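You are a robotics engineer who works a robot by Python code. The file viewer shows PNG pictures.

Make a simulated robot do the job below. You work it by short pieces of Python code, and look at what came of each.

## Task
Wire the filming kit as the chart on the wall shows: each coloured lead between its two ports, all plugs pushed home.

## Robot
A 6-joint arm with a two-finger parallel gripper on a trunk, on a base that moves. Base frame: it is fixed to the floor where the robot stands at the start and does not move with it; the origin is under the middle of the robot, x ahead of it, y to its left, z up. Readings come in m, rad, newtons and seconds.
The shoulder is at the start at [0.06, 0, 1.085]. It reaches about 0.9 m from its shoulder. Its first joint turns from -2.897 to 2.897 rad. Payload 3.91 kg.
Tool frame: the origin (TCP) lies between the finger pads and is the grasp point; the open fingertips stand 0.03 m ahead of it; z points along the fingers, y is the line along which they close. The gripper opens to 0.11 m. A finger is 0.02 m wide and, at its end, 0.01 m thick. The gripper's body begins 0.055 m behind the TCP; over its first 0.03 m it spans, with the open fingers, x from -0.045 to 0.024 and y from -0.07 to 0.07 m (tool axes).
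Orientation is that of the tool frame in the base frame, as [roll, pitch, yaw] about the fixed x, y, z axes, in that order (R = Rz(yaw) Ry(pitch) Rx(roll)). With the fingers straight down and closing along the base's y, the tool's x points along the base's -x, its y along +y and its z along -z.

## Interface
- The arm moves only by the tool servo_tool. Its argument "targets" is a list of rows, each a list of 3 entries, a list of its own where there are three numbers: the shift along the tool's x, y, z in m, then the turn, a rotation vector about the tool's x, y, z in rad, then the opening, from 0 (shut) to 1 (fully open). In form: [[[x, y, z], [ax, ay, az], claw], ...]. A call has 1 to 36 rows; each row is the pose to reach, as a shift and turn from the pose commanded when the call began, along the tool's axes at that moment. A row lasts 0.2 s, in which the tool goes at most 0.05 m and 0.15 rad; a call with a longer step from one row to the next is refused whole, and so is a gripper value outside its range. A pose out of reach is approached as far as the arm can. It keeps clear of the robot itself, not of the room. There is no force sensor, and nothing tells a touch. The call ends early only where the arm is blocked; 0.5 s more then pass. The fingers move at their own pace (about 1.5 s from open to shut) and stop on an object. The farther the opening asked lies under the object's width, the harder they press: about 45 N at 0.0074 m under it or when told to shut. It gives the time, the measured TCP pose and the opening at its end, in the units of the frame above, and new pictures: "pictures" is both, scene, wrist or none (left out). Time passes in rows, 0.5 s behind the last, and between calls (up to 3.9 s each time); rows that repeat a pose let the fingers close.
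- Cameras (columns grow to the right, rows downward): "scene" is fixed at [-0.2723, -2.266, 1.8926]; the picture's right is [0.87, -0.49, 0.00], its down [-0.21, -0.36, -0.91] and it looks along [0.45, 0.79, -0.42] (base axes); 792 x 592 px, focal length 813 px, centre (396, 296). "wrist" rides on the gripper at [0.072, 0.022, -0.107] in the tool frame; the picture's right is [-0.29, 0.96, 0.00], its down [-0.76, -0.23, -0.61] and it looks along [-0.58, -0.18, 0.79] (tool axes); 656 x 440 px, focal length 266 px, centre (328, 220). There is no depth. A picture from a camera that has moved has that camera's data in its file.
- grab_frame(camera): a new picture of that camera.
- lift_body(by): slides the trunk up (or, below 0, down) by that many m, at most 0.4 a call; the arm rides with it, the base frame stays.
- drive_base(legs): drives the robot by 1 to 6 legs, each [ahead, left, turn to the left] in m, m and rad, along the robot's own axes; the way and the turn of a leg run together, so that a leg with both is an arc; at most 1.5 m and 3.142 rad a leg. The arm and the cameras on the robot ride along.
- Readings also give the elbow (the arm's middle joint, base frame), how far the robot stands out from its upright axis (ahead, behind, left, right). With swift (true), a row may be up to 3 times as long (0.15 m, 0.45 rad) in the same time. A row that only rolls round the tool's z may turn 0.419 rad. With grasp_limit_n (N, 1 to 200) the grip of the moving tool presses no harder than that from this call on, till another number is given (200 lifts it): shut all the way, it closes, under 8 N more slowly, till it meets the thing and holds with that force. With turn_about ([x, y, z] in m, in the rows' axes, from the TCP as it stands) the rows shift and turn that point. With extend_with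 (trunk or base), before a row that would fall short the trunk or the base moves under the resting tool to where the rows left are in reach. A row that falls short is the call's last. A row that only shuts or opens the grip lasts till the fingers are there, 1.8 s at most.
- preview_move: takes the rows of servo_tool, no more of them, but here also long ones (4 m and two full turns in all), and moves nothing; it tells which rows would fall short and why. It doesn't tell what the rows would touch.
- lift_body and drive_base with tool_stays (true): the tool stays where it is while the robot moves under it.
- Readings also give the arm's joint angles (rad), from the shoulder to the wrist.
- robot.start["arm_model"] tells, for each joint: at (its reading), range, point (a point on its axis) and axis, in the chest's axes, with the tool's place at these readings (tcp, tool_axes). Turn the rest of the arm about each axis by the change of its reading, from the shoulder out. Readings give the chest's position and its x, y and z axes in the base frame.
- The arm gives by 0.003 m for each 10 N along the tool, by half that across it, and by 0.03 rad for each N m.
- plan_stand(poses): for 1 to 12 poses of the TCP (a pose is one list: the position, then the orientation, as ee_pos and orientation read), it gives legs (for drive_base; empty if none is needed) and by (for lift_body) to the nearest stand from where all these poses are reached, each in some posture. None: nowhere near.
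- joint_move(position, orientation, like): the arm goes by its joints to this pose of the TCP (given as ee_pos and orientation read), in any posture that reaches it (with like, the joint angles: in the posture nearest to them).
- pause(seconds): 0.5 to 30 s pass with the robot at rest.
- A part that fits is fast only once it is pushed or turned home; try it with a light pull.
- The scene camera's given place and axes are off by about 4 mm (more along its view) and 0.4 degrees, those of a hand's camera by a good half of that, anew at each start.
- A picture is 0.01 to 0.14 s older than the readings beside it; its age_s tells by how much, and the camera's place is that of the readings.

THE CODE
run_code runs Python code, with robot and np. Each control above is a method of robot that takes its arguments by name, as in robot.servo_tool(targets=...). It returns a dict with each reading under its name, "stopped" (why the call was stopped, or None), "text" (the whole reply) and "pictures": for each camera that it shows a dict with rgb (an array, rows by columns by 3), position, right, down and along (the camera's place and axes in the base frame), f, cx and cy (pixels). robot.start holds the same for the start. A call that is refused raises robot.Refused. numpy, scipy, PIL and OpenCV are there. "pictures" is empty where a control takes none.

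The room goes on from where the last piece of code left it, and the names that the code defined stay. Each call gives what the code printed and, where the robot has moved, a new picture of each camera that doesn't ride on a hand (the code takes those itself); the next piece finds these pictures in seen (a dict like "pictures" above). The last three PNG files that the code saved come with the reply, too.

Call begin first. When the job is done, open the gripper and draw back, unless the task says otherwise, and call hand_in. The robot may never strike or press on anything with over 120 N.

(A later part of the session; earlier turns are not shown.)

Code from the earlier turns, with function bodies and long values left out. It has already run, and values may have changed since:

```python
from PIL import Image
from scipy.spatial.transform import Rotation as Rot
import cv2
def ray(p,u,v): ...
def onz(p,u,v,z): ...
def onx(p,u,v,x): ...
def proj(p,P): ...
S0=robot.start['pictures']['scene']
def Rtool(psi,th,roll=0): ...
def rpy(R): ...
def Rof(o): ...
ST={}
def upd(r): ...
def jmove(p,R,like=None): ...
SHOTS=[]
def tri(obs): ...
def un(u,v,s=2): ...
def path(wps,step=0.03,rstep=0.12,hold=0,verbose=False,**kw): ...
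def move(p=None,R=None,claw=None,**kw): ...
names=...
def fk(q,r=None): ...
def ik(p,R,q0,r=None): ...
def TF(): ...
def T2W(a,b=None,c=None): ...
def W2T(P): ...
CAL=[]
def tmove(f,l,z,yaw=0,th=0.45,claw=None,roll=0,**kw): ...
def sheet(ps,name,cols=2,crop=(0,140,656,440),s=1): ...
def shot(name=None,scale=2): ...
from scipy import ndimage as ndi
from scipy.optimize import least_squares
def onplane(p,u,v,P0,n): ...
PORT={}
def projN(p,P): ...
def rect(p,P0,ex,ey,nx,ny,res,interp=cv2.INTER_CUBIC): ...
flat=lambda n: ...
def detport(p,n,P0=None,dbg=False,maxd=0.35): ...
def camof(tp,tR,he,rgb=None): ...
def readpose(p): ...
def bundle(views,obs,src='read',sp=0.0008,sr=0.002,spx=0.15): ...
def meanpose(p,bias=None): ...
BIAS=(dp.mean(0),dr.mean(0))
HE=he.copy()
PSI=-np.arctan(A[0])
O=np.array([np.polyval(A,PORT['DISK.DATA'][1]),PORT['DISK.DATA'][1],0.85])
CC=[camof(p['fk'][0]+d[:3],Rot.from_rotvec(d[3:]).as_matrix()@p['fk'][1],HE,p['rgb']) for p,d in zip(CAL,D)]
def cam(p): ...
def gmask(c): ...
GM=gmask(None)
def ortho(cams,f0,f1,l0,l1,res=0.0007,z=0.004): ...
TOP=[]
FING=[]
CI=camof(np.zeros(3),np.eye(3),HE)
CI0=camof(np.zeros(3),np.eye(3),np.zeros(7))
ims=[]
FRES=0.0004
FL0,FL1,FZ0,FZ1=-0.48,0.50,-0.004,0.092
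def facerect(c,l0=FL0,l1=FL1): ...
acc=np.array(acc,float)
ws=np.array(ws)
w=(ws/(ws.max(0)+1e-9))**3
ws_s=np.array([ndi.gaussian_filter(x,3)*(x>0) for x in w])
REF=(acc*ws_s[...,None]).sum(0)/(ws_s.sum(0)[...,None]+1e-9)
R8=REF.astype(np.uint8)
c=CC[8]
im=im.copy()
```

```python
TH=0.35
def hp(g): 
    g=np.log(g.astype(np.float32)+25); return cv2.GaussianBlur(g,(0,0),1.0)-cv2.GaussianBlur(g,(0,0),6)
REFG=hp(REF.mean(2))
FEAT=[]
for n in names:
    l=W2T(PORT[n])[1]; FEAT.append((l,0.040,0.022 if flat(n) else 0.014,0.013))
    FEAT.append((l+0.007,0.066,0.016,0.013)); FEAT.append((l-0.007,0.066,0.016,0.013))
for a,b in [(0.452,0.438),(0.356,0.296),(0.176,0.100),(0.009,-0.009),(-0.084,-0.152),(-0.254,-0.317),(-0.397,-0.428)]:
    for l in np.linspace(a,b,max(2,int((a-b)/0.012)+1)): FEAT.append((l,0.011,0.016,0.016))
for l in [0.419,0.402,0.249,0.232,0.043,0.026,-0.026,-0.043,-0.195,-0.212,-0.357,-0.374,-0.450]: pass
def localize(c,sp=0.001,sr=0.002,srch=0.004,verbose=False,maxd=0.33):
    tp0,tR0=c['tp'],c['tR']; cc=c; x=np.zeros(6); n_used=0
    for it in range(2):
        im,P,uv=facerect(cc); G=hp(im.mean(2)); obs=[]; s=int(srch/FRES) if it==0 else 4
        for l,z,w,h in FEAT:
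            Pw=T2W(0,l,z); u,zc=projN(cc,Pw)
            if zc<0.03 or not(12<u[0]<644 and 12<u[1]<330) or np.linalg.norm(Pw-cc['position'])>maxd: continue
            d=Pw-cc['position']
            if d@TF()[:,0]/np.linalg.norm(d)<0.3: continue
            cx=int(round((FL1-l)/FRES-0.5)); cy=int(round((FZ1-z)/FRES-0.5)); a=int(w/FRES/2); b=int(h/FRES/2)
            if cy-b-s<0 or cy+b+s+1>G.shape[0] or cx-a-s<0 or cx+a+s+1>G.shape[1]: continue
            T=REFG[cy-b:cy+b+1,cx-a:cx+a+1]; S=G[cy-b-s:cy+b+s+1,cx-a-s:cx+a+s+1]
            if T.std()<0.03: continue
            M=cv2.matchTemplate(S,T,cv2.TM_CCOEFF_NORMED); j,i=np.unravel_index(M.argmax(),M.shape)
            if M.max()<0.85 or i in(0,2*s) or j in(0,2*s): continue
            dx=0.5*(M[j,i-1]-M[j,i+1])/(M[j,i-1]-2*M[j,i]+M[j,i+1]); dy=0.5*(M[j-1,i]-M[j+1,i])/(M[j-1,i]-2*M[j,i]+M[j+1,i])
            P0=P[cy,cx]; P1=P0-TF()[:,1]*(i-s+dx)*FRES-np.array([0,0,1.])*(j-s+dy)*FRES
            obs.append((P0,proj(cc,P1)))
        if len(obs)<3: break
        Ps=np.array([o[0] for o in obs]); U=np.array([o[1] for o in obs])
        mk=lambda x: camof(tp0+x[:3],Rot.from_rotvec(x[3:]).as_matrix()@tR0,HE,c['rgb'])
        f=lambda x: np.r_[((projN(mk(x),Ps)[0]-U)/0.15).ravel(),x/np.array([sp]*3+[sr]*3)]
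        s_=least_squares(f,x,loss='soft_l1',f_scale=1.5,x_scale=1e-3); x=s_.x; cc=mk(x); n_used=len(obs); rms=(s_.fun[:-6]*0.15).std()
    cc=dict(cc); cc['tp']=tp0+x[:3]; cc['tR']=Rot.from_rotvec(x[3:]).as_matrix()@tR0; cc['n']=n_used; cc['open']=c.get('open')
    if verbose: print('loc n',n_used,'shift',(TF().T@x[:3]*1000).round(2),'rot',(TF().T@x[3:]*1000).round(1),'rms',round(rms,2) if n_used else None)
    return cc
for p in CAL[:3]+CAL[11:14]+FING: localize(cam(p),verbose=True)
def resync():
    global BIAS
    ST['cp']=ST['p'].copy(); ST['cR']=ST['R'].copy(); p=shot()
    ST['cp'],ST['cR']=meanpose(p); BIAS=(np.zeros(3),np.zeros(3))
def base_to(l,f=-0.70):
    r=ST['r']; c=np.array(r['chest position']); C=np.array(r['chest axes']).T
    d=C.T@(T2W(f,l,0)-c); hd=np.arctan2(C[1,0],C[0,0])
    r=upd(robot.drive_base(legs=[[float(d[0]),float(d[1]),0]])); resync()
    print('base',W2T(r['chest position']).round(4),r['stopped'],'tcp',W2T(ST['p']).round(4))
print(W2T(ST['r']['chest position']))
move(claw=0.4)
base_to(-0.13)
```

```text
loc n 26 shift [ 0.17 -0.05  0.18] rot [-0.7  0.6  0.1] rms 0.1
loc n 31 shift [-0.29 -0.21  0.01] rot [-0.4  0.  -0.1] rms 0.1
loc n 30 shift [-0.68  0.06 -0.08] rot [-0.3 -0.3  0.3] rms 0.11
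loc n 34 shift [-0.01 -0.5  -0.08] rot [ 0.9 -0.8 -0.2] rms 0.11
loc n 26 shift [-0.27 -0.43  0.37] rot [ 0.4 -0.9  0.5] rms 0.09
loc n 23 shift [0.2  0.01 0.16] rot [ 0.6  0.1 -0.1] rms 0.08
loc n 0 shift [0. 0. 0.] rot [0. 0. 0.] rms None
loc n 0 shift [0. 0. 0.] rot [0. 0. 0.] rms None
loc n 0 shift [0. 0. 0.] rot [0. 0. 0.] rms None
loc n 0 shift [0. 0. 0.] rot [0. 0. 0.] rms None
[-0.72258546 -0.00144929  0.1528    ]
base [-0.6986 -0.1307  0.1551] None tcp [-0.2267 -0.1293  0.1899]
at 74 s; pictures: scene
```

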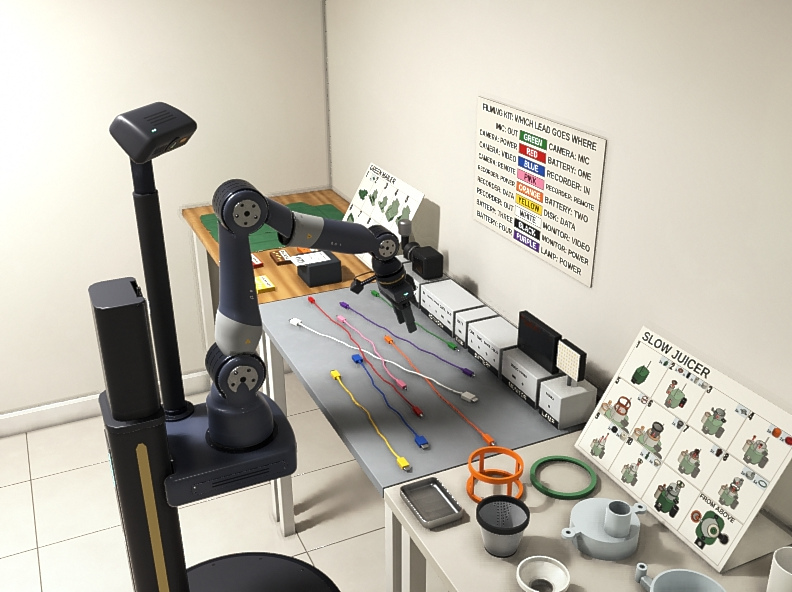

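```python
def fp(f,l,z,yaw=0,th=None,roll=0):
    R=Rtool(PSI+yaw,TH if th is None else th,roll); return T2W(f,l,z)-0.03*R[:,2],R
def fmove(f,l,z,yaw=0,th=None,claw=None,roll=0,**kw):
    p,R=fp(f,l,z,yaw,th,roll); return move(p,R,claw,**kw)
def look(verbose=True,**kw): return localize(cam(shot()),verbose=verbose,**kw)
def zoom(c,P,half=45,s=6,gam=0.8,pts=(),lines=()):
    u=proj(c,P); x0=int(u[0])-half; y0=int(u[1])-int(half*0.75); w=2*half; h=int(1.5*half)
    M=np.array([[1/s,0,x0+0.5/s-0.5],[0,1/s,y0+0.5/s-0.5]],float)
    im=cv2.warpAffine(c['rgb'],M,(w*s,h*s),flags=cv2.INTER_CUBIC|cv2.WARP_INVERSE_MAP)
    im=(255*(im/255.)**gam).astype(np.uint8)
    tp=lambda Q:tuple(int(round(v*16)) for v in ((proj(c,Q)-[x0,y0])*s-0.5))
    for Q,col in pts: cv2.circle(im,tp(Q),32,col,-1,cv2.LINE_AA,4)
    for A,B,col in lines: cv2.line(im,tp(A),tp(B),col,1,cv2.LINE_AA,4)
    return np.ascontiguousarray(im[::-1,::-1])
V=[]
fmove(-0.12,-0.146,0.04,0,0.7,claw=0.7,hold=2); V.append(look(sp=0.003))
fmove(-0.075,-0.146,0.06,0,0.3,hold=2); V.append(look())
fmove(-0.075,-0.13,0.09,-1.33,TH,claw=0.4)
fmove(-0.062,-0.13,0.045,-1.33,TH,hold=2); V.append(look())
Pp=T2W(-0.058,-0.146,0.006)
Image.fromarray(np.hstack([zoom(c,Pp) for c in V])).save('a.png')
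shot('w.png');
```

```text
loc n 22 shift [-0.86  0.54  0.4 ] rot [-0.2 -1.   0.8] rms 0.1
loc n 21 shift [-0.08  0.2  -0.15] rot [ 1.7 -0.6  2.5] rms 0.1
loc n 15 shift [-0.15  0.21 -0.3 ] rot [-3.   1.8 -2.6] rms 0.27
at 81 s; pictures: scene, a.png, w.png
```

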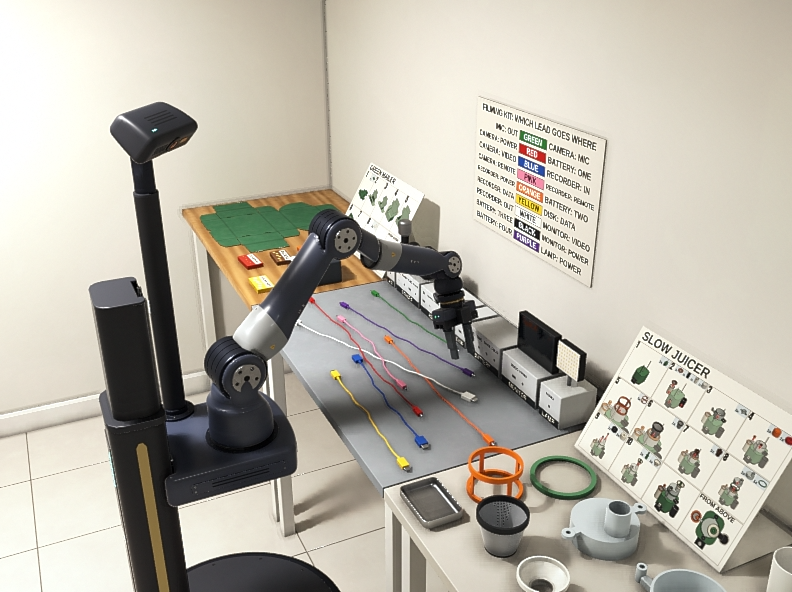

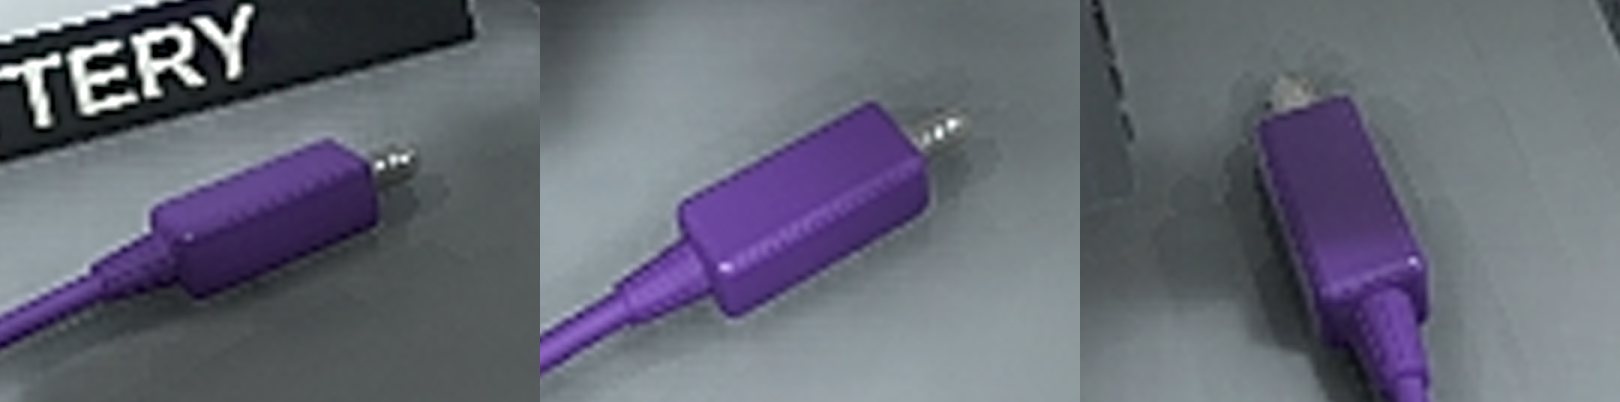

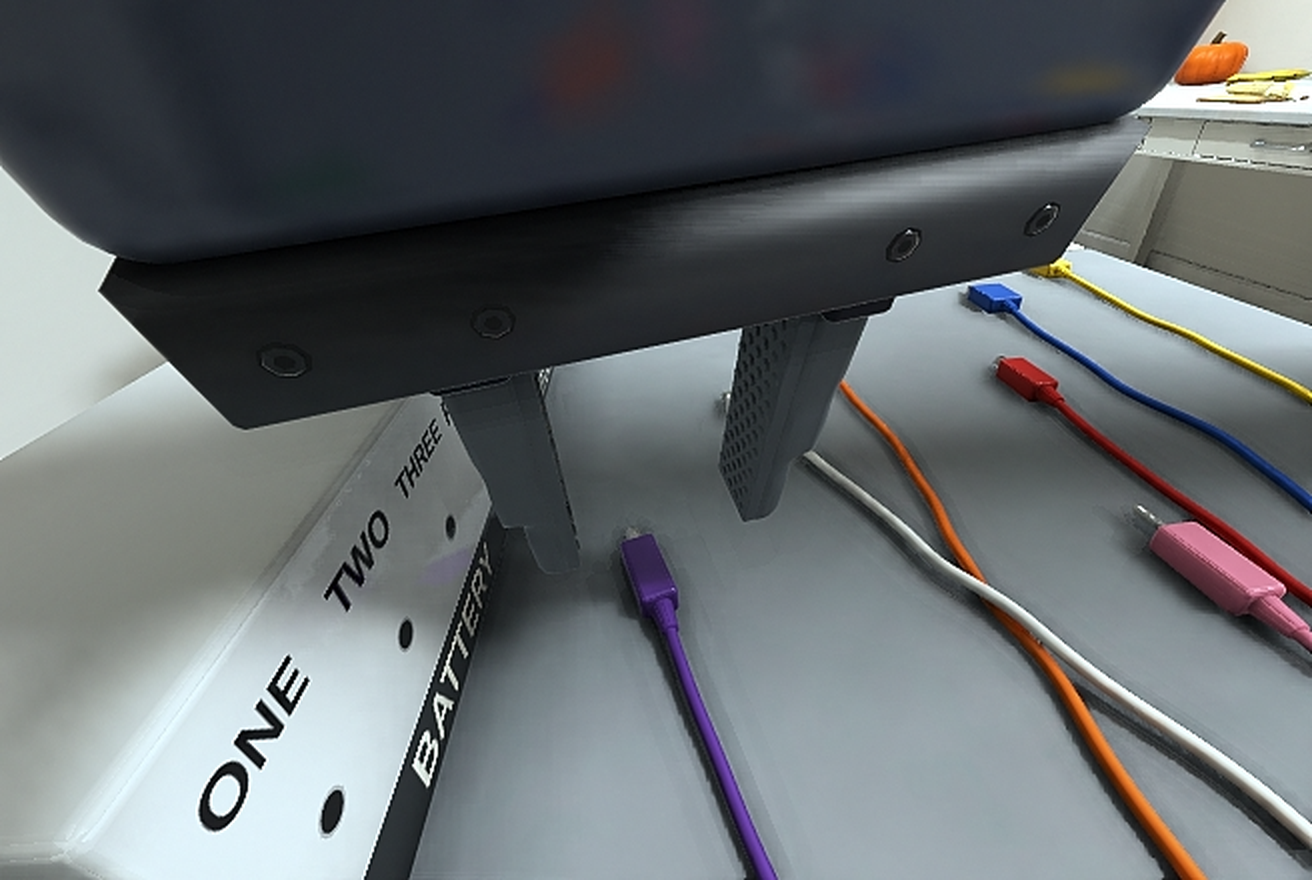

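```python
from scipy.spatial import ConvexHull
_s=np.array([[np.cos(a)*np.cos(b),np.sin(a)*np.cos(b),np.sin(b)] for a in np.linspace(0,np.pi/2,5) for b in np.linspace(0,np.pi/2,5)])
_sg=np.array([[i,j,k] for i in(1,-1) for j in(1,-1) for k in(1,-1)])
def boxpts(d,r=0.0015):
    return (( (np.array(d)/2-r)+_s*r)[None]*_sg[:,None]).reshape(-1,3)
def Rplug(yaw,pitch=0,roll=0): return TF()@Rot.from_euler('ZYX',[yaw,pitch,roll]).as_matrix()
HUE=dict(purple=(95,45,150),green=(45,125,50),red=(180,25,25),pink=(215,120,160),orange=(210,105,30),blue=(25,70,170),yellow=(200,170,20),white=(220,220,215))
def cscore(rgb,col):
    a=rgb.astype(np.float32)
    if col=='white': return a.mean(-1)
    h=np.array(HUE[col],float); g=np.array([0.95,1.02,1.04]); g/=np.linalg.norm(g); h=h-g*(h@g); h/=np.linalg.norm(h)
    return a@h.astype(np.float32)
def fingermask(c,grow=0.0008):
    m=np.zeros((440*4,656*4),np.uint8); o=c['open']/2
    for s in(1,-1):
        for (z0,z1,t) in[(0.0,0.03,0.011),(-0.06,0.005,0.017)]:
            pts=np.array([[x,s*y,z] for x in(-0.01-grow,0.01+grow) for y in(o-grow,o+t+grow) for z in(z0,z1+grow)])
            uv=projN(CI,pts)[0]*4; cv2.fillConvexPoly(m,cv2.convexHull(uv.astype(np.int32)),255)
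    return m[2::4,2::4]>0
def outline(c,Pc,Rc,d,r=0.0015):
    uv=projN(c,boxpts(d,r)@Rc.T+Pc)[0]; h=ConvexHull(uv); return uv[h.vertices],h.equations
def edgepts(c,col,Pc,Rc,d,rng=3.0,fm=None,r=0.0015):
    poly,_=outline(c,Pc,Rc,d,r); S=cscore(c['rgb'],col)
    seg=np.roll(poly,-1,0)-poly; L=np.linalg.norm(seg,axis=1); cum=np.r_[0,np.cumsum(L)]
    ts=np.arange(0,cum[-1],1.0); k=np.searchsorted(cum,ts,'right')-1
    pts=poly[k]+seg[k]*((ts-cum[k])/L[k])[:,None]; nr=np.c_[seg[k,1],-seg[k,0]]/L[k][:,None]
    if ((pts-poly.mean(0))*nr).sum()<0: nr=-nr
    tt=np.arange(-rng-2,rng+2.01,0.25); Q=pts[:,None]+nr[:,None]*tt[None,:,None]
    prof=ndi.map_coordinates(S,[Q[...,1]-0.5,Q[...,0]-0.5],order=1,mode='nearest')
    # relief exclusion
    rel=np.array([[-d[0]/2-x,np.cos(a)*rr,np.sin(a)*rr] for x,rr in[(0,0.0045),(0.014,0.003)] for a in np.linspace(0,6.28,10)])
    relh=cv2.convexHull(projN(c,rel@Rc.T+Pc)[0].astype(np.float32))
    pin=np.array([[d[0]/2+x,y,z] for x in(0,0.012) for y in(-d[1]/2+0.003,d[1]/2-0.003) for z in(-0.003,0.003)])
    pinh=cv2.convexHull(projN(c,pin@Rc.T+Pc)[0].astype(np.float32))
    ctr=proj(c,Pc); inner=np.median(prof[:,0]); out=[]
    for p_,n_,pr in zip(pts,nr,prof):
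        if cv2.pointPolygonTest(relh,tuple(map(float,p_)),True)>-1.0: continue
        if col=='white' and cv2.pointPolygonTest(pinh,tuple(map(float,p_)),True)>-0.5: continue
        if not(3<p_[0]<652 and 3<p_[1]<436): continue
        if fm is not None and any(fm[int(q[1]),int(q[0])] for q in(p_,p_+n_*1.2,p_-n_*1.5)): continue
        g=-(pr[4:]-pr[:-4]); j=np.argmax(g[6:-6])+6+2
        hi=pr[max(0,j-7):j-3].mean(); lo=pr[j+4:j+8].mean()
        if col!='white' and (lo>0.45*hi or hi<12): continue
        if col=='white' and hi-lo<15: continue
        mid=(hi+lo)/2; w=pr[j-4:j+5]; cr=np.nonzero((w[:-1]>=mid)&(w[1:]<mid))[0]
        if len(cr)==0: continue
        a=cr[np.argmin(np.abs(cr-3.5))]; t=tt[j-4+a]+0.25*(w[a]-mid)/(w[a]-w[a+1])
        out.append(p_+n_*t)
    return np.array(out).reshape(-1,2)
def fitbox(cams,col,x0,free,prior=None,verbose=True,rngs=(6,3,2,1.5),r=0.0015):
    # x: f,l,z,yaw,pitch,roll,L,W,H
    x=np.array(x0,float); x0=x.copy(); fms=[fingermask(c) for c in cams]
    pr=np.array([0.02,0.02,0.003,0.5,0.05,0.05,0.005,0.005,0.005]) if prior is None else np.array(prior)
    for rng in rngs:
        E=[edgepts(c,col,T2W(x[:3]),Rplug(*x[3:6]),x[6:],rng,fm,r) for c,fm in zip(cams,fms)]
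        def res(y):
            xx=x.copy(); xx[free]=y; o=[]
            for c,e in zip(cams,E):
                if len(e)==0: continue
                _,eq=outline(c,T2W(xx[:3]),Rplug(*xx[3:6]),xx[6:],r); o.append((e@eq[:,:2].T+eq[:,2]).max(1)/0.4)
            o.append(((xx-x0)/pr)[free]); return np.concatenate(o)
        s=least_squares(res,x[free],loss='soft_l1' if rng>2.5 else 'cauchy',f_scale=1.0,x_scale=np.array([1e-3]*3+[0.05]*3+[1e-3]*3)[free],diff_step=None)
        x[free]=s.x
    rr=s.fun[:-len(free)]*0.4
    if verbose: print(col,'pos',(x[:3]*1000).round(2),'ypr',x[3:6].round(3),'dims',(x[6:]*1000).round(2),'n',[len(e) for e in E],'mad',np.median(np.abs(rr)).round(2))
    return x,E
def boxlines(Pc,Rc,d,col=(255,255,0)):
    C=_sg*np.array(d)/2; L=[]
    for i in range(8):
        for j in range(i):
            if (np.abs(_sg[i]-_sg[j])>0).sum()==1: L.append((Rc@C[i]+Pc,Rc@C[j]+Pc,col))
    return L
def showfit(cams,x,name='a.png',half=45,s=6):
    Image.fromarray(np.hstack([zoom(c,T2W(x[:3]),half=half,s=s,lines=boxlines(T2W(x[:3]),Rplug(*x[3:6]),x[6:])) for c in cams])).save(name)
x,E=fitbox(V,'purple',[-0.057,-0.146,0.006,-1.33,0,0,0.03,0.012,0.012],list(range(9)))
showfit(V,x)
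for c in V: fitbox([c],'purple',x,[0,1,2,3])
```

```text
purple pos [ -57.19 -145.81    3.7 ] ypr [-1.31  -0.004 -0.011] dims [29.16 12.34 10.47] n [87, 102, 97] mad 0.12
purple pos [ -56.83 -145.88    3.52] ypr [-1.305 -0.004 -0.011] dims [29.16 12.34 10.47] n [87] mad 0.12
purple pos [ -57.14 -145.82    3.67] ypr [-1.311 -0.004 -0.011] dims [29.16 12.34 10.47] n [102] mad 0.05
purple pos [ -57.22 -145.58    3.9 ] ypr [-1.311 -0.004 -0.011] dims [29.16 12.34 10.47] n [98] mad 0.13
at 81 s; pictures: a.png
```

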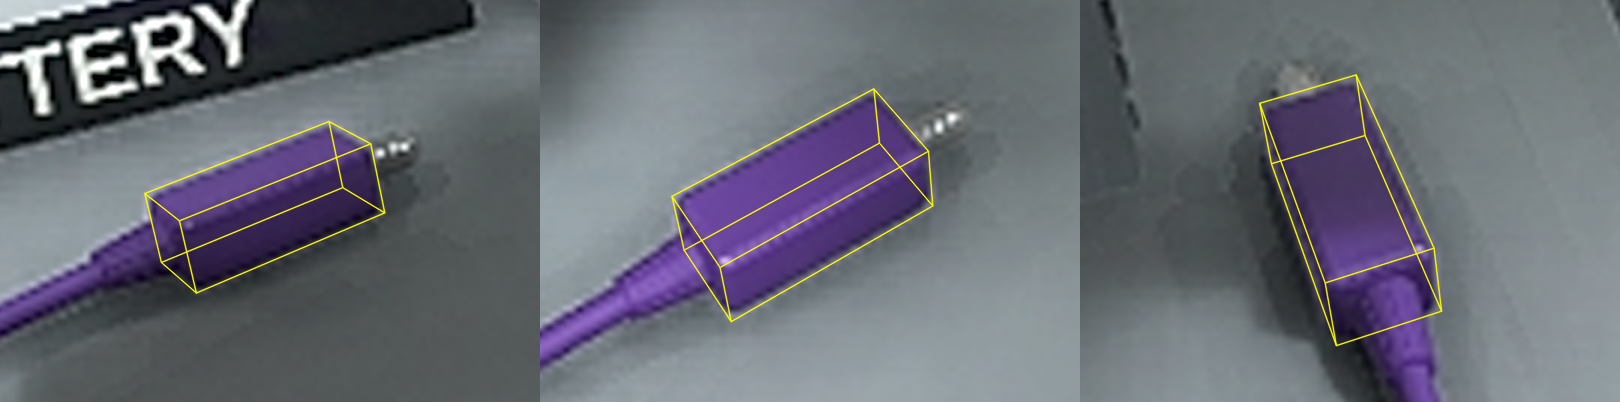

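```python
ZT=-0.0017
DIM=dict(purple=x[6:].copy())
ZC=dict(purple=0.0037)
def hvec(yaw): return np.array([np.cos(yaw),np.sin(yaw),0])
def plugtool(c,x):
    return c['tR'].T@(T2W(x[:3])-c['tp']), c['tR'].T@Rplug(*x[3:6])
def correct(c,pt,Rt,**kw):
    # command so that the true tool pose (as seen in c) becomes pt,Rt
    dR=Rt@c['tR'].T
    return move(ST['cp']+(pt-c['tp']),dR@ST['cR'],**kw)
def tipT(c): return W2T(c['tp']+0.03*c['tR'][:,2])
GX=-0.001; GZ=0.0030
def gpose(x,z,back=0,th=None):
    P=x[:3]+hvec(x[3])*(GX-back); return fp(P[0],P[1],z,x[3],th)
c=V[-1]
correct(c,*gpose(x,0.016),claw=0.3,step=0.015,hold=2,verbose=True)
c=look(); x,E=fitbox([c],'purple',x,[0,1,2,3]); print(tipT(c)*1000)
correct(c,*gpose(x,GZ),step=0.006,hold=2,verbose=True)
c2=look(); x2,E=fitbox([c2],'purple',x,[0,1,2,3]); print(tipT(c2)*1000)
pt,Rt=plugtool(c2,x2); print(pt*1000,Rt.round(3))
showfit([c,c2],x2,half=55)
```

```text
t 81.9 p [ 0.7676 -0.7971  0.8963] err mm [-0.1  0.9  0.5] rot [-0.001   0.0028  0.0014] open 0.0335 q [-0.11   0.908  0.     1.082 -0.382  1.126  1.581]
loc n 12 shift [-0.43 -0.05  0.01] rot [-2.2  4.   0. ] rms 0.32
purple pos [ -57.24 -144.3     5.31] ypr [-1.308 -0.004 -0.011] dims [29.16 12.34 10.47] n [115] mad 0.16
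[ -58.28642788 -145.08265785   16.54635163]
t 83.0 p [ 0.7694 -0.7956  0.8818] err mm [ 0.8  0.7 -0.4] rot [-0.0015  0.0054  0.0012] open 0.0335 q [-0.112  0.932  0.     1.084 -0.387  1.103  1.595]
loc n 10 shift [-0.51 -0.09  0.85] rot [-3.3  3.3 -0.9] rms 0.33
purple pos [ -57.37 -143.29    5.7 ] ypr [-1.312 -0.004 -0.011] dims [29.16 12.34 10.47] n [111] mad 0.2
[ -57.13602189 -143.22236802    2.69834444]
[-1.03622361 -0.25153664 27.18550447] [[-0.94   0.    -0.34 ]
 [-0.004  1.     0.01 ]
 [ 0.34   0.011 -0.94 ]]
at 83 s; pictures: scene, a.png
```

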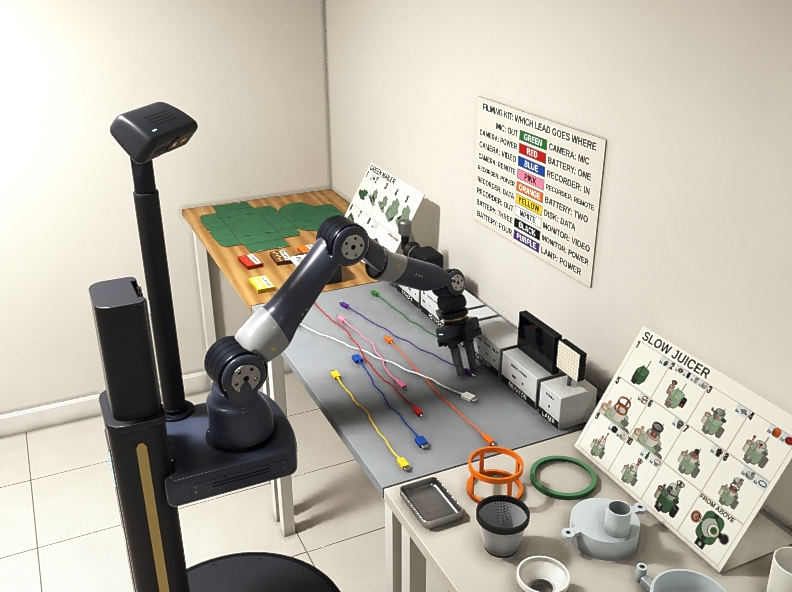

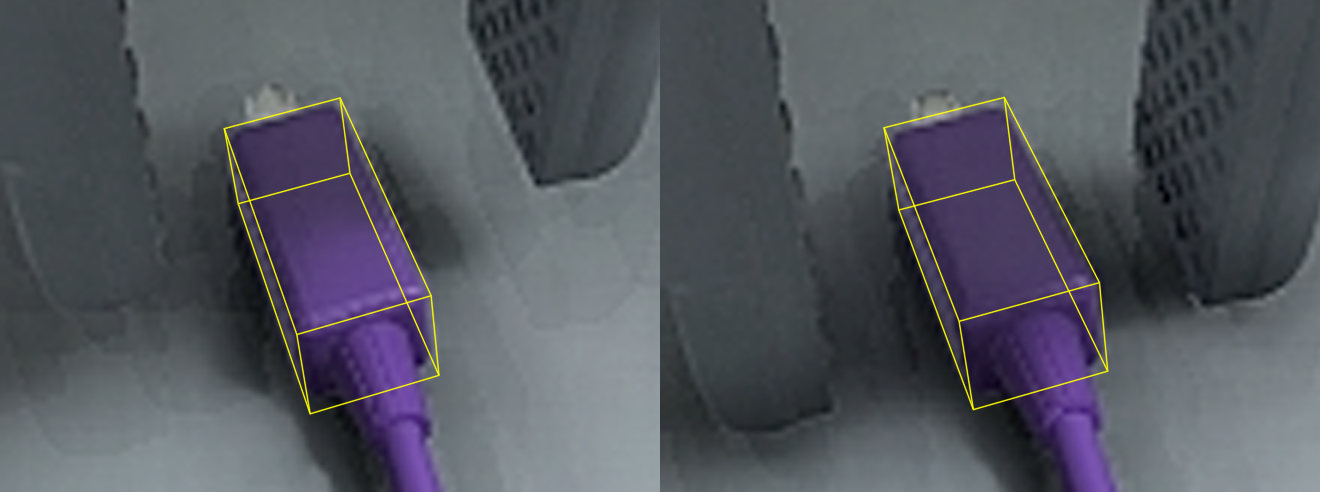

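```python
x2[2]=0.0037
x2,E=fitbox([c2],'purple',x2,[0,1,3]); pt,Rt=plugtool(c2,x2); print(pt*1000)
print('plain pose', tipT(cam(SHOTS[-1]))*1000)
move(claw=0.0,hold=2,grasp_limit_n=40,verbose=True)
c3=look(); print(tipT(c3)*1000)
path([(ST['cp']+np.array([0,0,0.02])-TF()[:,0]*0.01,None,None)],step=0.01,hold=2,verbose=True)
c4=look(); print(tipT(c4)*1000)
def inhand_img(c,pt,Rt,d,**kw):
    Pc=c['tp']+c['tR']@pt; Rc=c['tR']@Rt
    return zoom(c,Pc,lines=boxlines(Pc,Rc,d),**kw)
Image.fromarray(np.hstack([inhand_img(c,pt,Rt,DIM['purple'],half=45,s=6) for c in (c2,c3,c4)])).save('a.png')
```

```text
purple pos [ -57.18 -146.      3.7 ] ypr [-1.305 -0.004 -0.011] dims [29.16 12.34 10.47] n [110] mad 0.23
[-2.85054353 -0.76759535 29.97657102]
plain pose [ -56.52097244 -143.03502397    1.82570824]
t 84.4 p [ 0.7678 -0.7967  0.8818] err mm [-0.8 -0.4 -0.4] rot [-0.0004 -0.0011  0.0006] open 0.0116 q [-0.112  0.927  0.     1.091 -0.389  1.096  1.597]
loc n 10 shift [-0.76  0.42  0.7 ] rot [-3.2  3.3 -1.5] rms 0.32
[ -57.60962971 -143.15624389    3.08645989]
t 85.5 p [ 0.758  -0.7949  0.9021] err mm [-0.6  0.6 -0.1] rot [-0.0009  0.0017  0.0006] open 0.0116 q [-0.115  0.874  0.     1.122 -0.386  1.115  1.592]
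loc n 12 shift [-0.33  0.23  0.21] rot [-2.6  3.2 -0.7] rms 0.3
[ -66.97106381 -143.13805235   22.6471368 ]
at 86 s; pictures: scene, a.png
```

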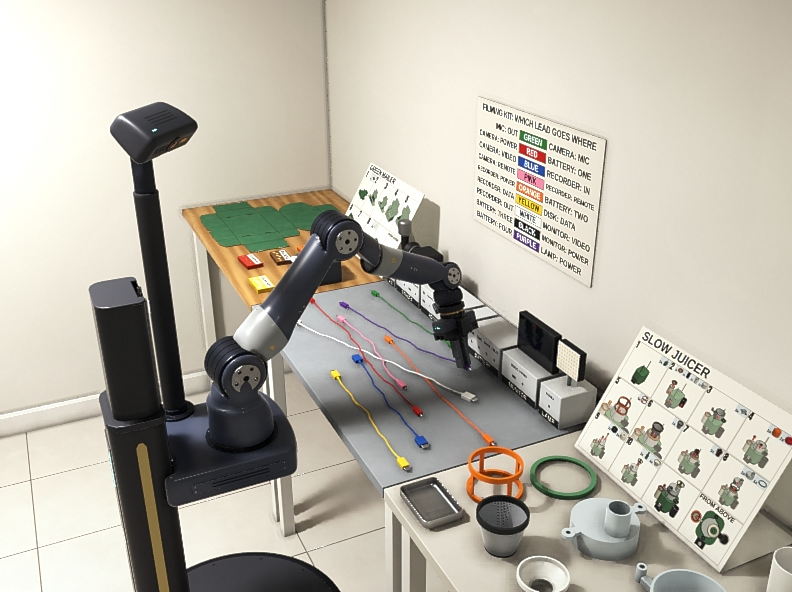

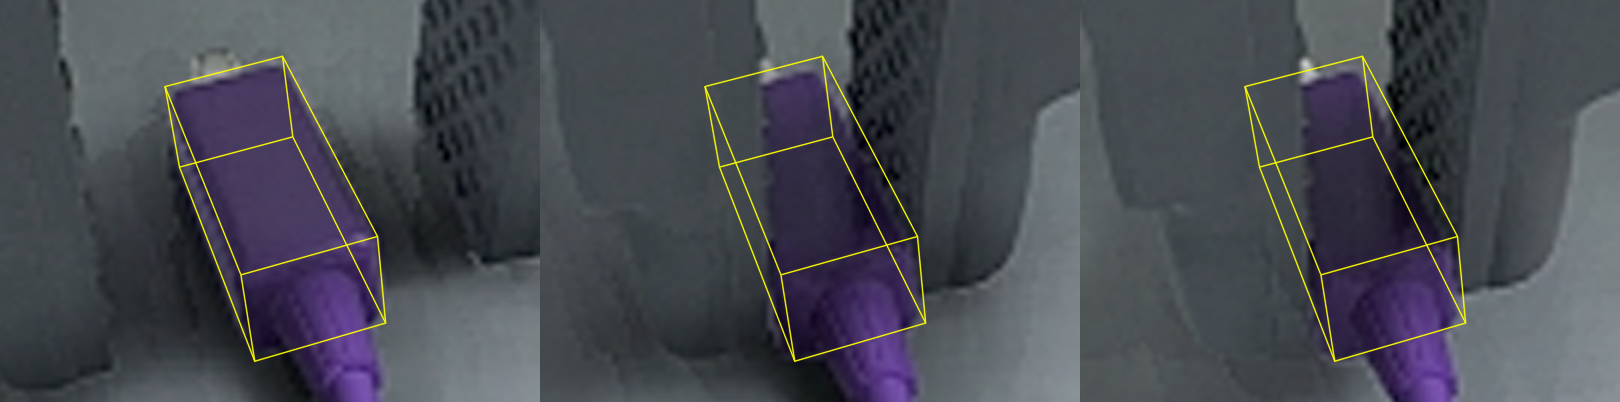

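```python
for nm,u in [('juicer bl',(574,447)),('mailer br',(381,279)),('green ring',(545,462)),('orange ring',(495,478))]: print(nm,W2T(onz(S0,*u,0.85)).round(3))
class Held: pass
H=Held(); H.col='purple'; H.d=DIM['purple']; H.ref=c2; H.x=x2.copy(); H.pin=0.010
def refit_inhand(c,verbose=True,free=(0,1,2,3,4),pr=None):
    # pseudo camera: the hand put back where it grasped
    cc=camof(H.ref['tp'],H.ref['tR'],HE,c['rgb']); cc['open']=c['open']; cc['tp']=H.ref['tp']; cc['tR']=H.ref['tR']
    x,E=fitbox([cc],H.col,H.x,list(free),prior=pr or [0.001,0.001,0.0001,0.01,0.01,0.01,1,1,1],rngs=(2,1.5),verbose=False)
    pt,Rt=plugtool(cc,x); p0,R0=plugtool(cc,H.x)
    if verbose: print('in hand',(pt*1000).round(2),'shift in plug axes',(R0.T@(pt-p0)*1000).round(2),'rot',(x[3:6]-H.x[3:6]).round(3),'n',len(E[0]))
    return pt,Rt,x,E[0]
for c in (c3,c4): refit_inhand(c)
H.pt=pt.copy(); H.pt[1]=-0.0003; H.Rt=Rtool(0,TH).T@Rot.from_euler('y',0.0).as_matrix()
def plugpose(f,l,z,yaw=0,pitch=0):
    # tool pose that puts the plug's front face centre at f,l,z
    Rp=Rplug(yaw,pitch); R=Rp@H.Rt.T; Pc=T2W(f,l,z)-Rp[:,0]*H.d[0]/2
    return Pc-R@H.pt,R
def plugnow(c):
    Rp=c['tR']@H.Rt; Pc=c['tp']+c['tR']@H.pt; Fr=Pc+Rp[:,0]*H.d[0]/2
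    return W2T(Fr),W2T(Fr+Rp[:,0]*H.pin),Rot.from_matrix(TF().T@Rp).as_euler('ZYX')
PT={n:W2T(PORT[n]) for n in names}; print(PT['LAMP.POWER'])
path([(*plugpose(-0.06,-0.18,0.06,-1.4),None),(*plugpose(-0.06,-0.39,0.06,-1.2),None),(*plugpose(-0.05,-0.4125,0.05,0),None),(*plugpose(-0.03,-0.4125,0.040,0),None,0.01)],step=0.025,hold=3,verbose=True)
c=look(); print(plugnow(c)); refit_inhand(c)
shot('w.png');
```

```text
juicer bl [-0.004 -0.506 -0.002]
mailer br [-0.012  0.513 -0.002]
green ring [-0.092 -0.525 -0.002]
orange ring [-0.217 -0.527 -0.002]
in hand [-2.34  0.11 29.79] shift in plug axes [-0.54  0.88  0.01] rot [-0.002 -0.001  0.   ] n 7
in hand [-1.91 -0.14 29.63] shift in plug axes [-1.    0.63  0.02] rot [ 0.002 -0.007  0.   ] n 14
[-0.00048841 -0.41254869  0.03982801]
t 91.0 p [ 0.7482 -1.0732  0.918 ] err mm [ 0.4  1.  -0.8] rot [-0.0015  0.0001 -0.0019] open 0.0116 q [ 0.504  0.93   0.     0.963  0.202  0.944 -0.593]
loc n 11 shift [-0.74 -0.29 -0.97] rot [-1.   0.  -0.3] rms 0.15
(array([-0.03031306, -0.41255386,  0.03897521]), array([-0.02031307, -0.41256571,  0.03897237]), array([-0.00118509,  0.0002843 , -0.00223169]))
in hand [-1.88 -0.08 29.61] shift in plug axes [-1.03  0.69  0.02] rot [-0.002 -0.004  0.   ] n 15
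at 91 s; pictures: scene, w.png
```

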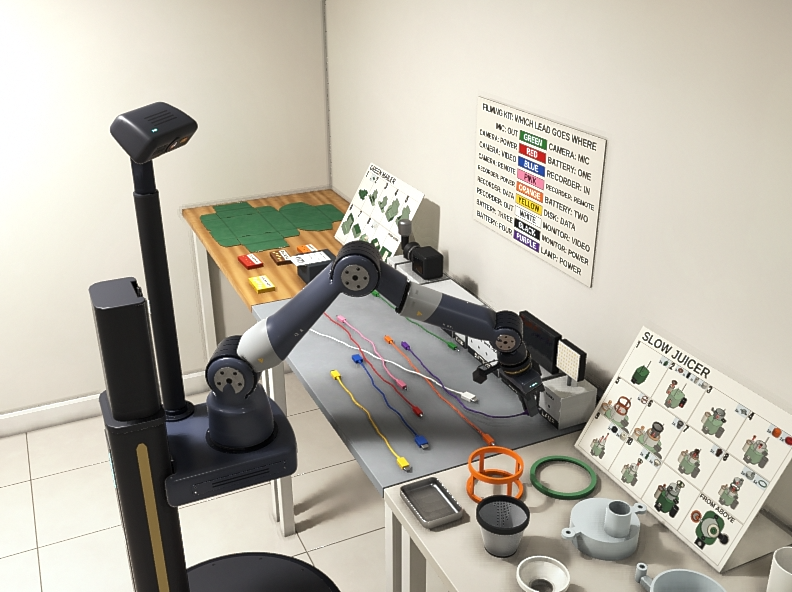

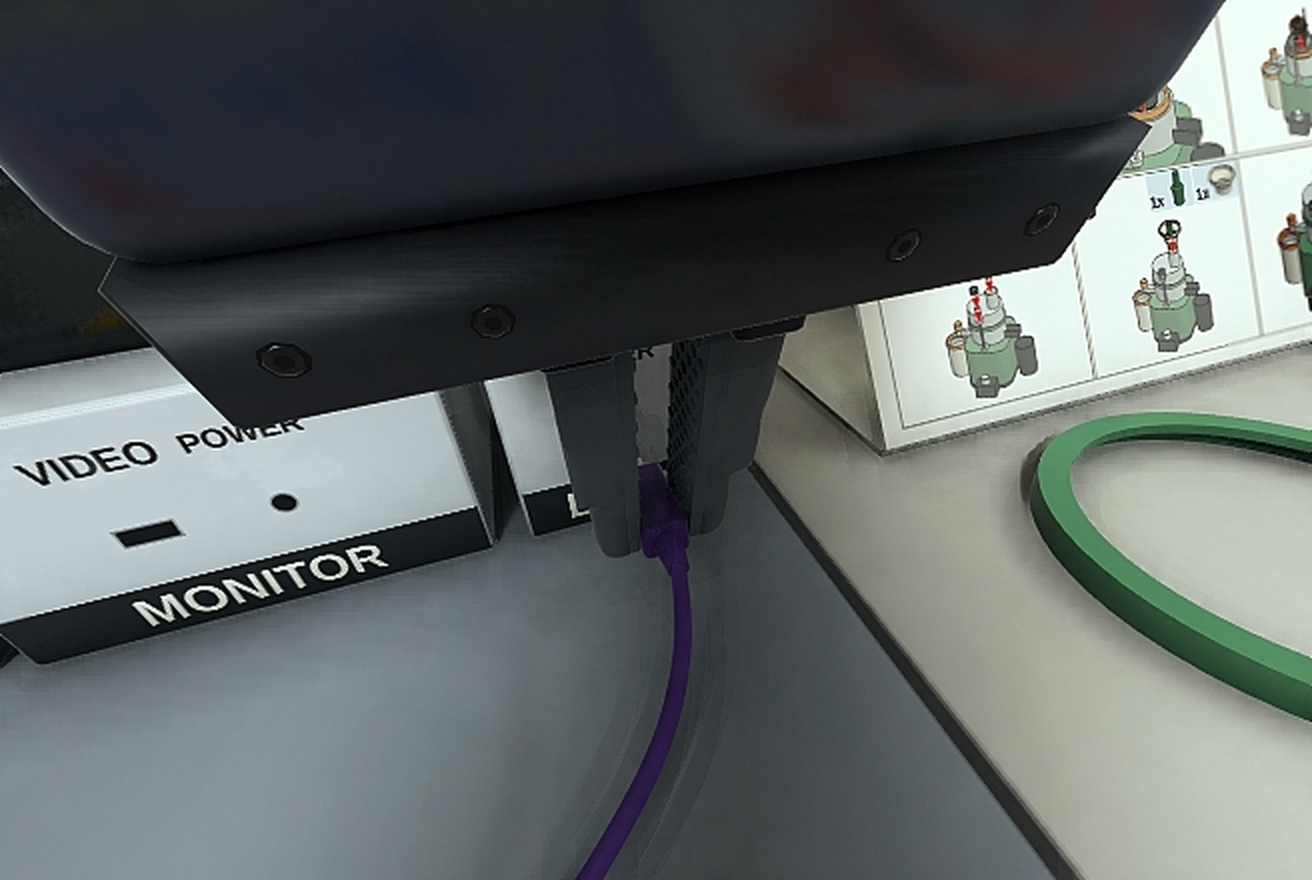

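```python
pt_,Rt_,x_,E_=refit_inhand(c,pr=[0.0005,0.0005,0.0005,0.002,0.002,0.002,1,1,1])
H.pt=pt_.copy(); H.pt[1]=-0.0002
def align(port,fgap,n=3,tol=0.00025,dl=0,dz=0,verbose=True):
    l,z=PT[port][1]+dl,PT[port][2]+dz; f0=PT[port][0]
    for i in range(n+1):
        c=look(verbose=False); Fr,Tp,e=plugnow(c)
        err=np.array([Fr[0]-(f0-fgap),Tp[1]-l,Tp[2]-z])
        if verbose: print('align n',c['n'],'err mm',(err*1000).round(2),'ypr',e.round(4))
        if i==n or (np.abs(err[1:]).max()<tol and abs(err[0])<0.0008 and np.abs(e).max()<0.008): break
        correct(c,*plugpose(f0-fgap,l,z),step=0.008,hold=2)
    return c
c=align('LAMP.POWER',0.0125)
cp0=ST['cp'].copy(); F0=plugnow(c)[0]; LOG=[c]
for d in [0.002,0.004,0.006,0.008]:
    move(cp0+TF()[:,0]*d,hold=1); c=look(verbose=False,sp=0.002); LOG.append(c); Fr,Tp,e=plugnow(c)
    print('cmd',round((F0[0]+d)*1000,2),'front',(Fr*1000).round(2),'ypr',e.round(4),'n',c['n'])
    if F0[0]+d-Fr[0]>0.0015: break
Image.fromarray(np.hstack([inhand_img(c,H.pt,H.Rt,H.d,half=40,s=6) for c in (LOG[0],LOG[2],LOG[-1])])).save('a.png')
```

```text
in hand [-1.73 -0.11 29.35] shift in plug axes [-1.26  0.66  0.22] rot [ 0. -0.  0.] n 15
align n 11 err mm [-18.59   0.08  -0.65] ypr [-0.0012  0.0003 -0.0022]
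align n 11 err mm [-0.36  0.69  0.01] ypr [-0.0013  0.0003 -0.0016]
align n 11 err mm [-0.2  -0.84  0.1 ] ypr [ 0.004  -0.      0.0038]
align n 11 err mm [0.19 0.33 0.12] ypr [0.0034 0.0003 0.0034]
cmd -10.8 front [ -10.51 -412.46   40.17] ypr [0.0022 0.0006 0.0024] n 11
cmd -8.8 front [  -9.41 -412.66   40.03] ypr [0.0022 0.0014 0.0028] n 11
cmd -6.8 front [  -8.18 -412.7    40.05] ypr [0.0018 0.003  0.0031] n 11
cmd -4.8 front [  -6.9  -412.75   40.09] ypr [0.0026 0.0051 0.0043] n 11
at 96 s; pictures: scene, a.png
```

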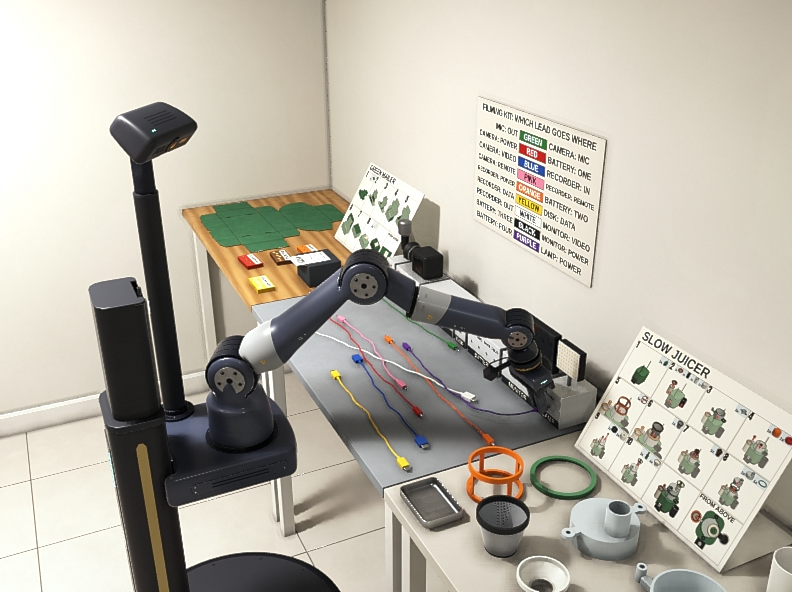

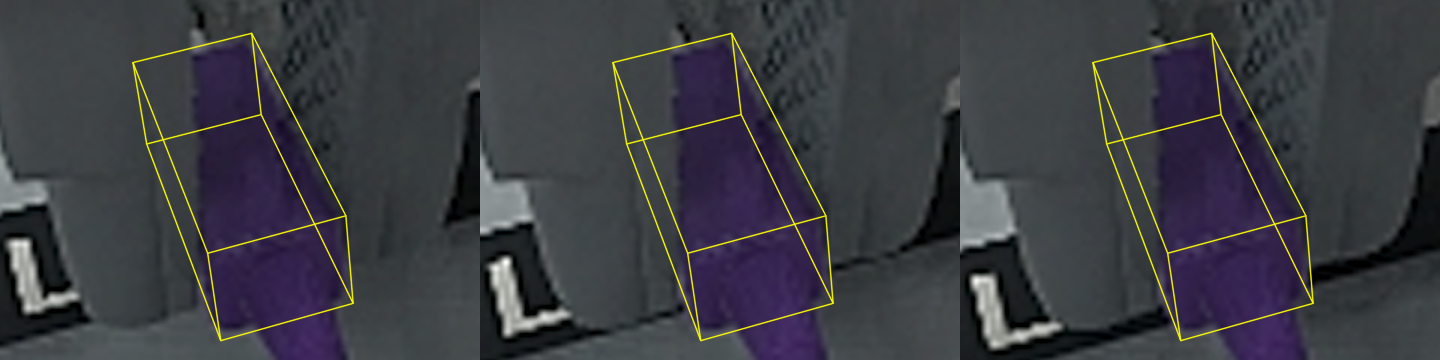

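```python
for d in [0.010,0.012,0.014,0.0155,0.017]:
    move(cp0+TF()[:,0]*d,hold=1); c=look(verbose=False,sp=0.003); LOG.append(c); Fr,Tp,e=plugnow(c)
    print('cmd',round((F0[0]+d)*1000,2),'front',(Fr*1000).round(2),'ypr',e.round(4),'n',c['n'],'read lag',(TF().T@(ST['cp']-ST['p'])*1000).round(1))
    if F0[0]+d-Fr[0]>0.0045: break
refit_inhand(c)
Image.fromarray(np.hstack([inhand_img(c,H.pt,H.Rt,H.d,half=40,s=6) for c in (LOG[-3],LOG[-2],LOG[-1])])).save('a.png')
```

```text
cmd -2.8 front [  -5.64 -412.75   40.09] ypr [0.0025 0.0082 0.0046] n 11 read lag [ 1.6  1.3 -0.2]
cmd -0.8 front [  -5.23 -412.8    40.12] ypr [0.0021 0.0095 0.0049] n 11 read lag [3.6 1.1 0.6]
cmd 1.2 front [  -1.67 -412.82   40.11] ypr [0.0024 0.009  0.0044] n 11 read lag [ 1.9  1.1 -0.4]
cmd 2.7 front [  -0.95 -412.83   40.11] ypr [0.0031 0.0096 0.0048] n 11 read lag [ 2.1  1.7 -0.1]
cmd 4.2 front [  -0.95 -412.83   40.12] ypr [0.0036 0.0119 0.0059] n 11 read lag [ 3.5  1.8 -0.2]
in hand [-1.82  0.04 29.6 ] shift in plug axes [-1.1   0.81  0.01] rot [-0.001 -0.001  0.   ] n 16
at 98 s; pictures: scene, a.png
```

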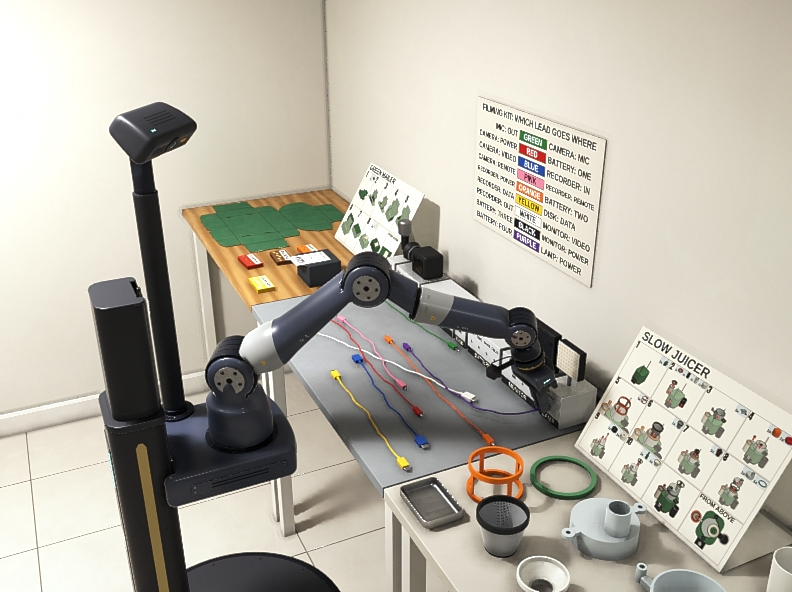

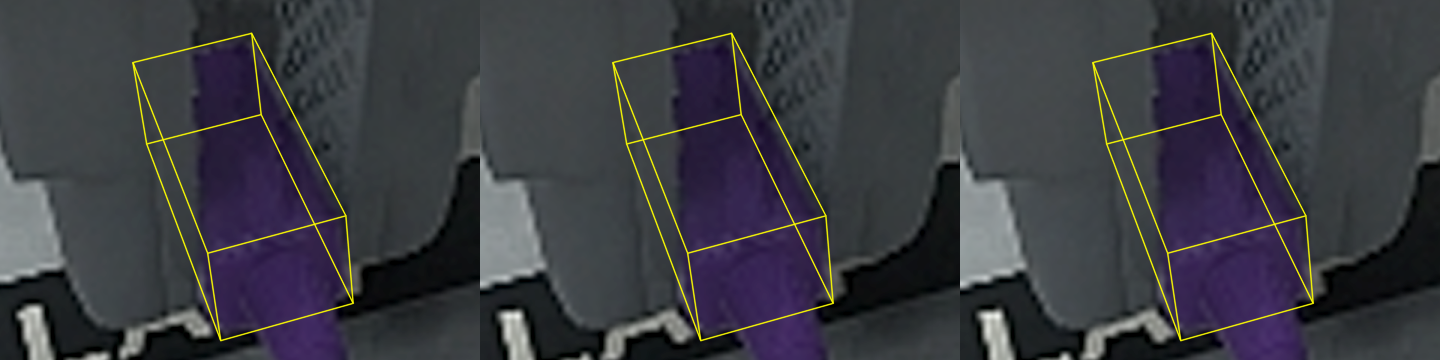

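```python
for d in [0.012,0.0105,0.0095,0.016,0.0125]:
    move(cp0+TF()[:,0]*d,hold=1); c=look(verbose=False,sp=0.003); Fr,Tp,e=plugnow(c)
    print('cmd',round((F0[0]+d)*1000,2),'front',(Fr*1000).round(2),'ypr',e.round(4),'n',c['n'])
move(claw=0.19,hold=1,verbose=True)
R_=ST['cR']
path([(ST['cp']-R_[:,2]*0.02,None,None,0.008),(ST['cp']-R_[:,2]*0.05,None,None,0.02)],verbose=True)
fmove(-0.07,-0.37,0.07,-0.6,0.5,claw=0.8,hold=2)
c=look()
xx,E=fitbox([c],'purple',[-0.0155,-0.4125,0.04,0,0,0,*DIM['purple']],[0,1,2],prior=[0.003,0.0003,0.0003,1,1,1,1,1,1])
Image.fromarray(zoom(c,T2W(xx[:3]),half=60,s=8)).save('a.png')
```

```text
cmd -0.8 front [  -0.92 -412.8    40.08] ypr [0.0017 0.0017 0.0027] n 11
cmd -2.3 front [  -0.84 -412.74   40.03] ypr [-0.0007 -0.004  -0.0006] n 11
cmd -3.3 front [  -0.8  -412.73   40.01] ypr [-0.001  -0.0041 -0.0014] n 11
cmd 3.2 front [  -0.91 -412.81   40.1 ] ypr [0.0007 0.0088 0.0022] n 11
cmd -0.3 front [  -0.89 -412.79   40.09] ypr [-0.0003  0.0051  0.0003] n 11
t 102.4 p [ 0.7802 -1.0771  0.9197] err mm [ 0.9 -0.5  0.4] rot [-0.0054 -0.0009  0.0013] open 0.0205 q [ 0.478  1.011  0.     0.808  0.183  1.012 -0.548]
t 103.8 p [ 0.7627 -1.0749  0.9669] err mm [0.5 0.3 0.6] rot [-0.0035 -0.0011  0.0019] open 0.0205 q [ 0.492  0.915  0.     0.843  0.182  1.075 -0.552]
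loc n 16 shift [-0.12  0.56 -0.33] rot [-1.   0.2  0.5] rms 0.07
purple pos [ -15.28 -412.39   39.95] ypr [0. 0. 0.] dims [29.16 12.34 10.47] n [71] mad 0.14
at 106 s; pictures: scene, a.png
```

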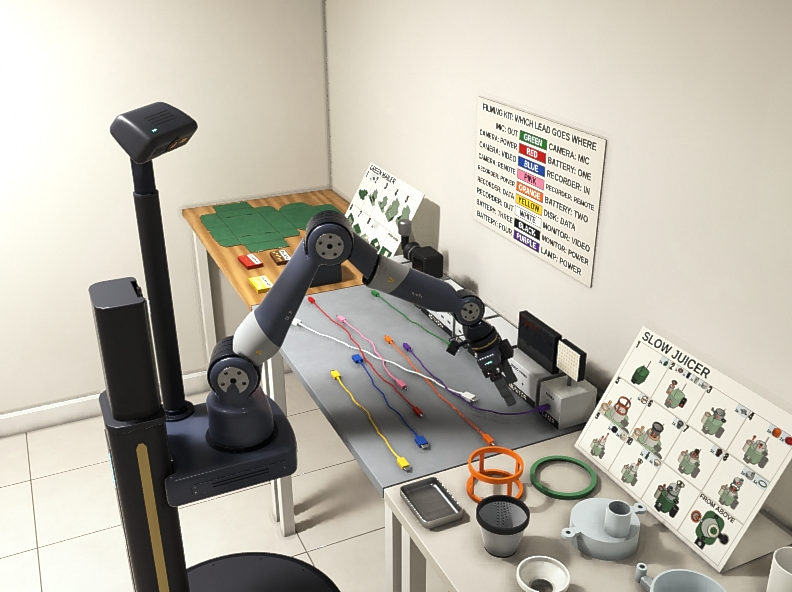

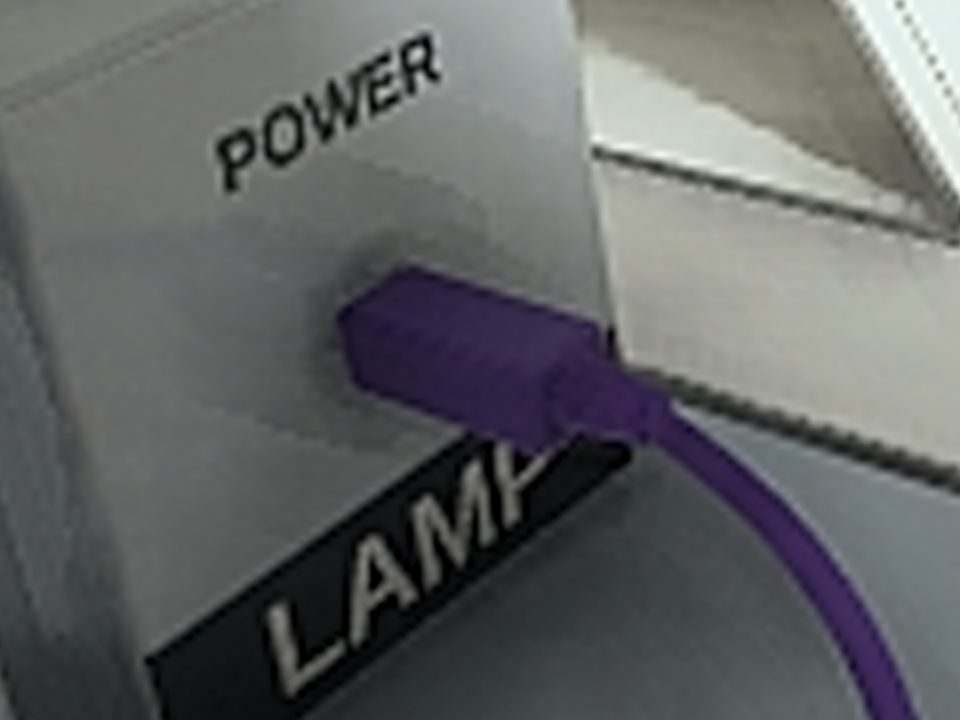

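```python
def survey(pts,name='a.png',f0=-0.46,f1=0.02,l0=-0.48,l1=0.5,z=0.19,res=0.0007,th=0.1):
    cs=[]
    if W2T(ST['cp'])[2]<0.11: move(ST['cp']+np.array([0,0,0.12-W2T(ST['cp'])[2]]))
    for f_,l in pts:
        tmove(f_,l,z,0,th,hold=1,step=0.045,claw=1.0); cs.append(cam(shot()))
    Image.fromarray(ortho(cs,f0,f1,l0,l1,res)).save(name); return cs
cs=survey([(-0.15,-0.3),(-0.15,-0.02)])
```

```text
at 110 s; pictures: scene, a.png
```

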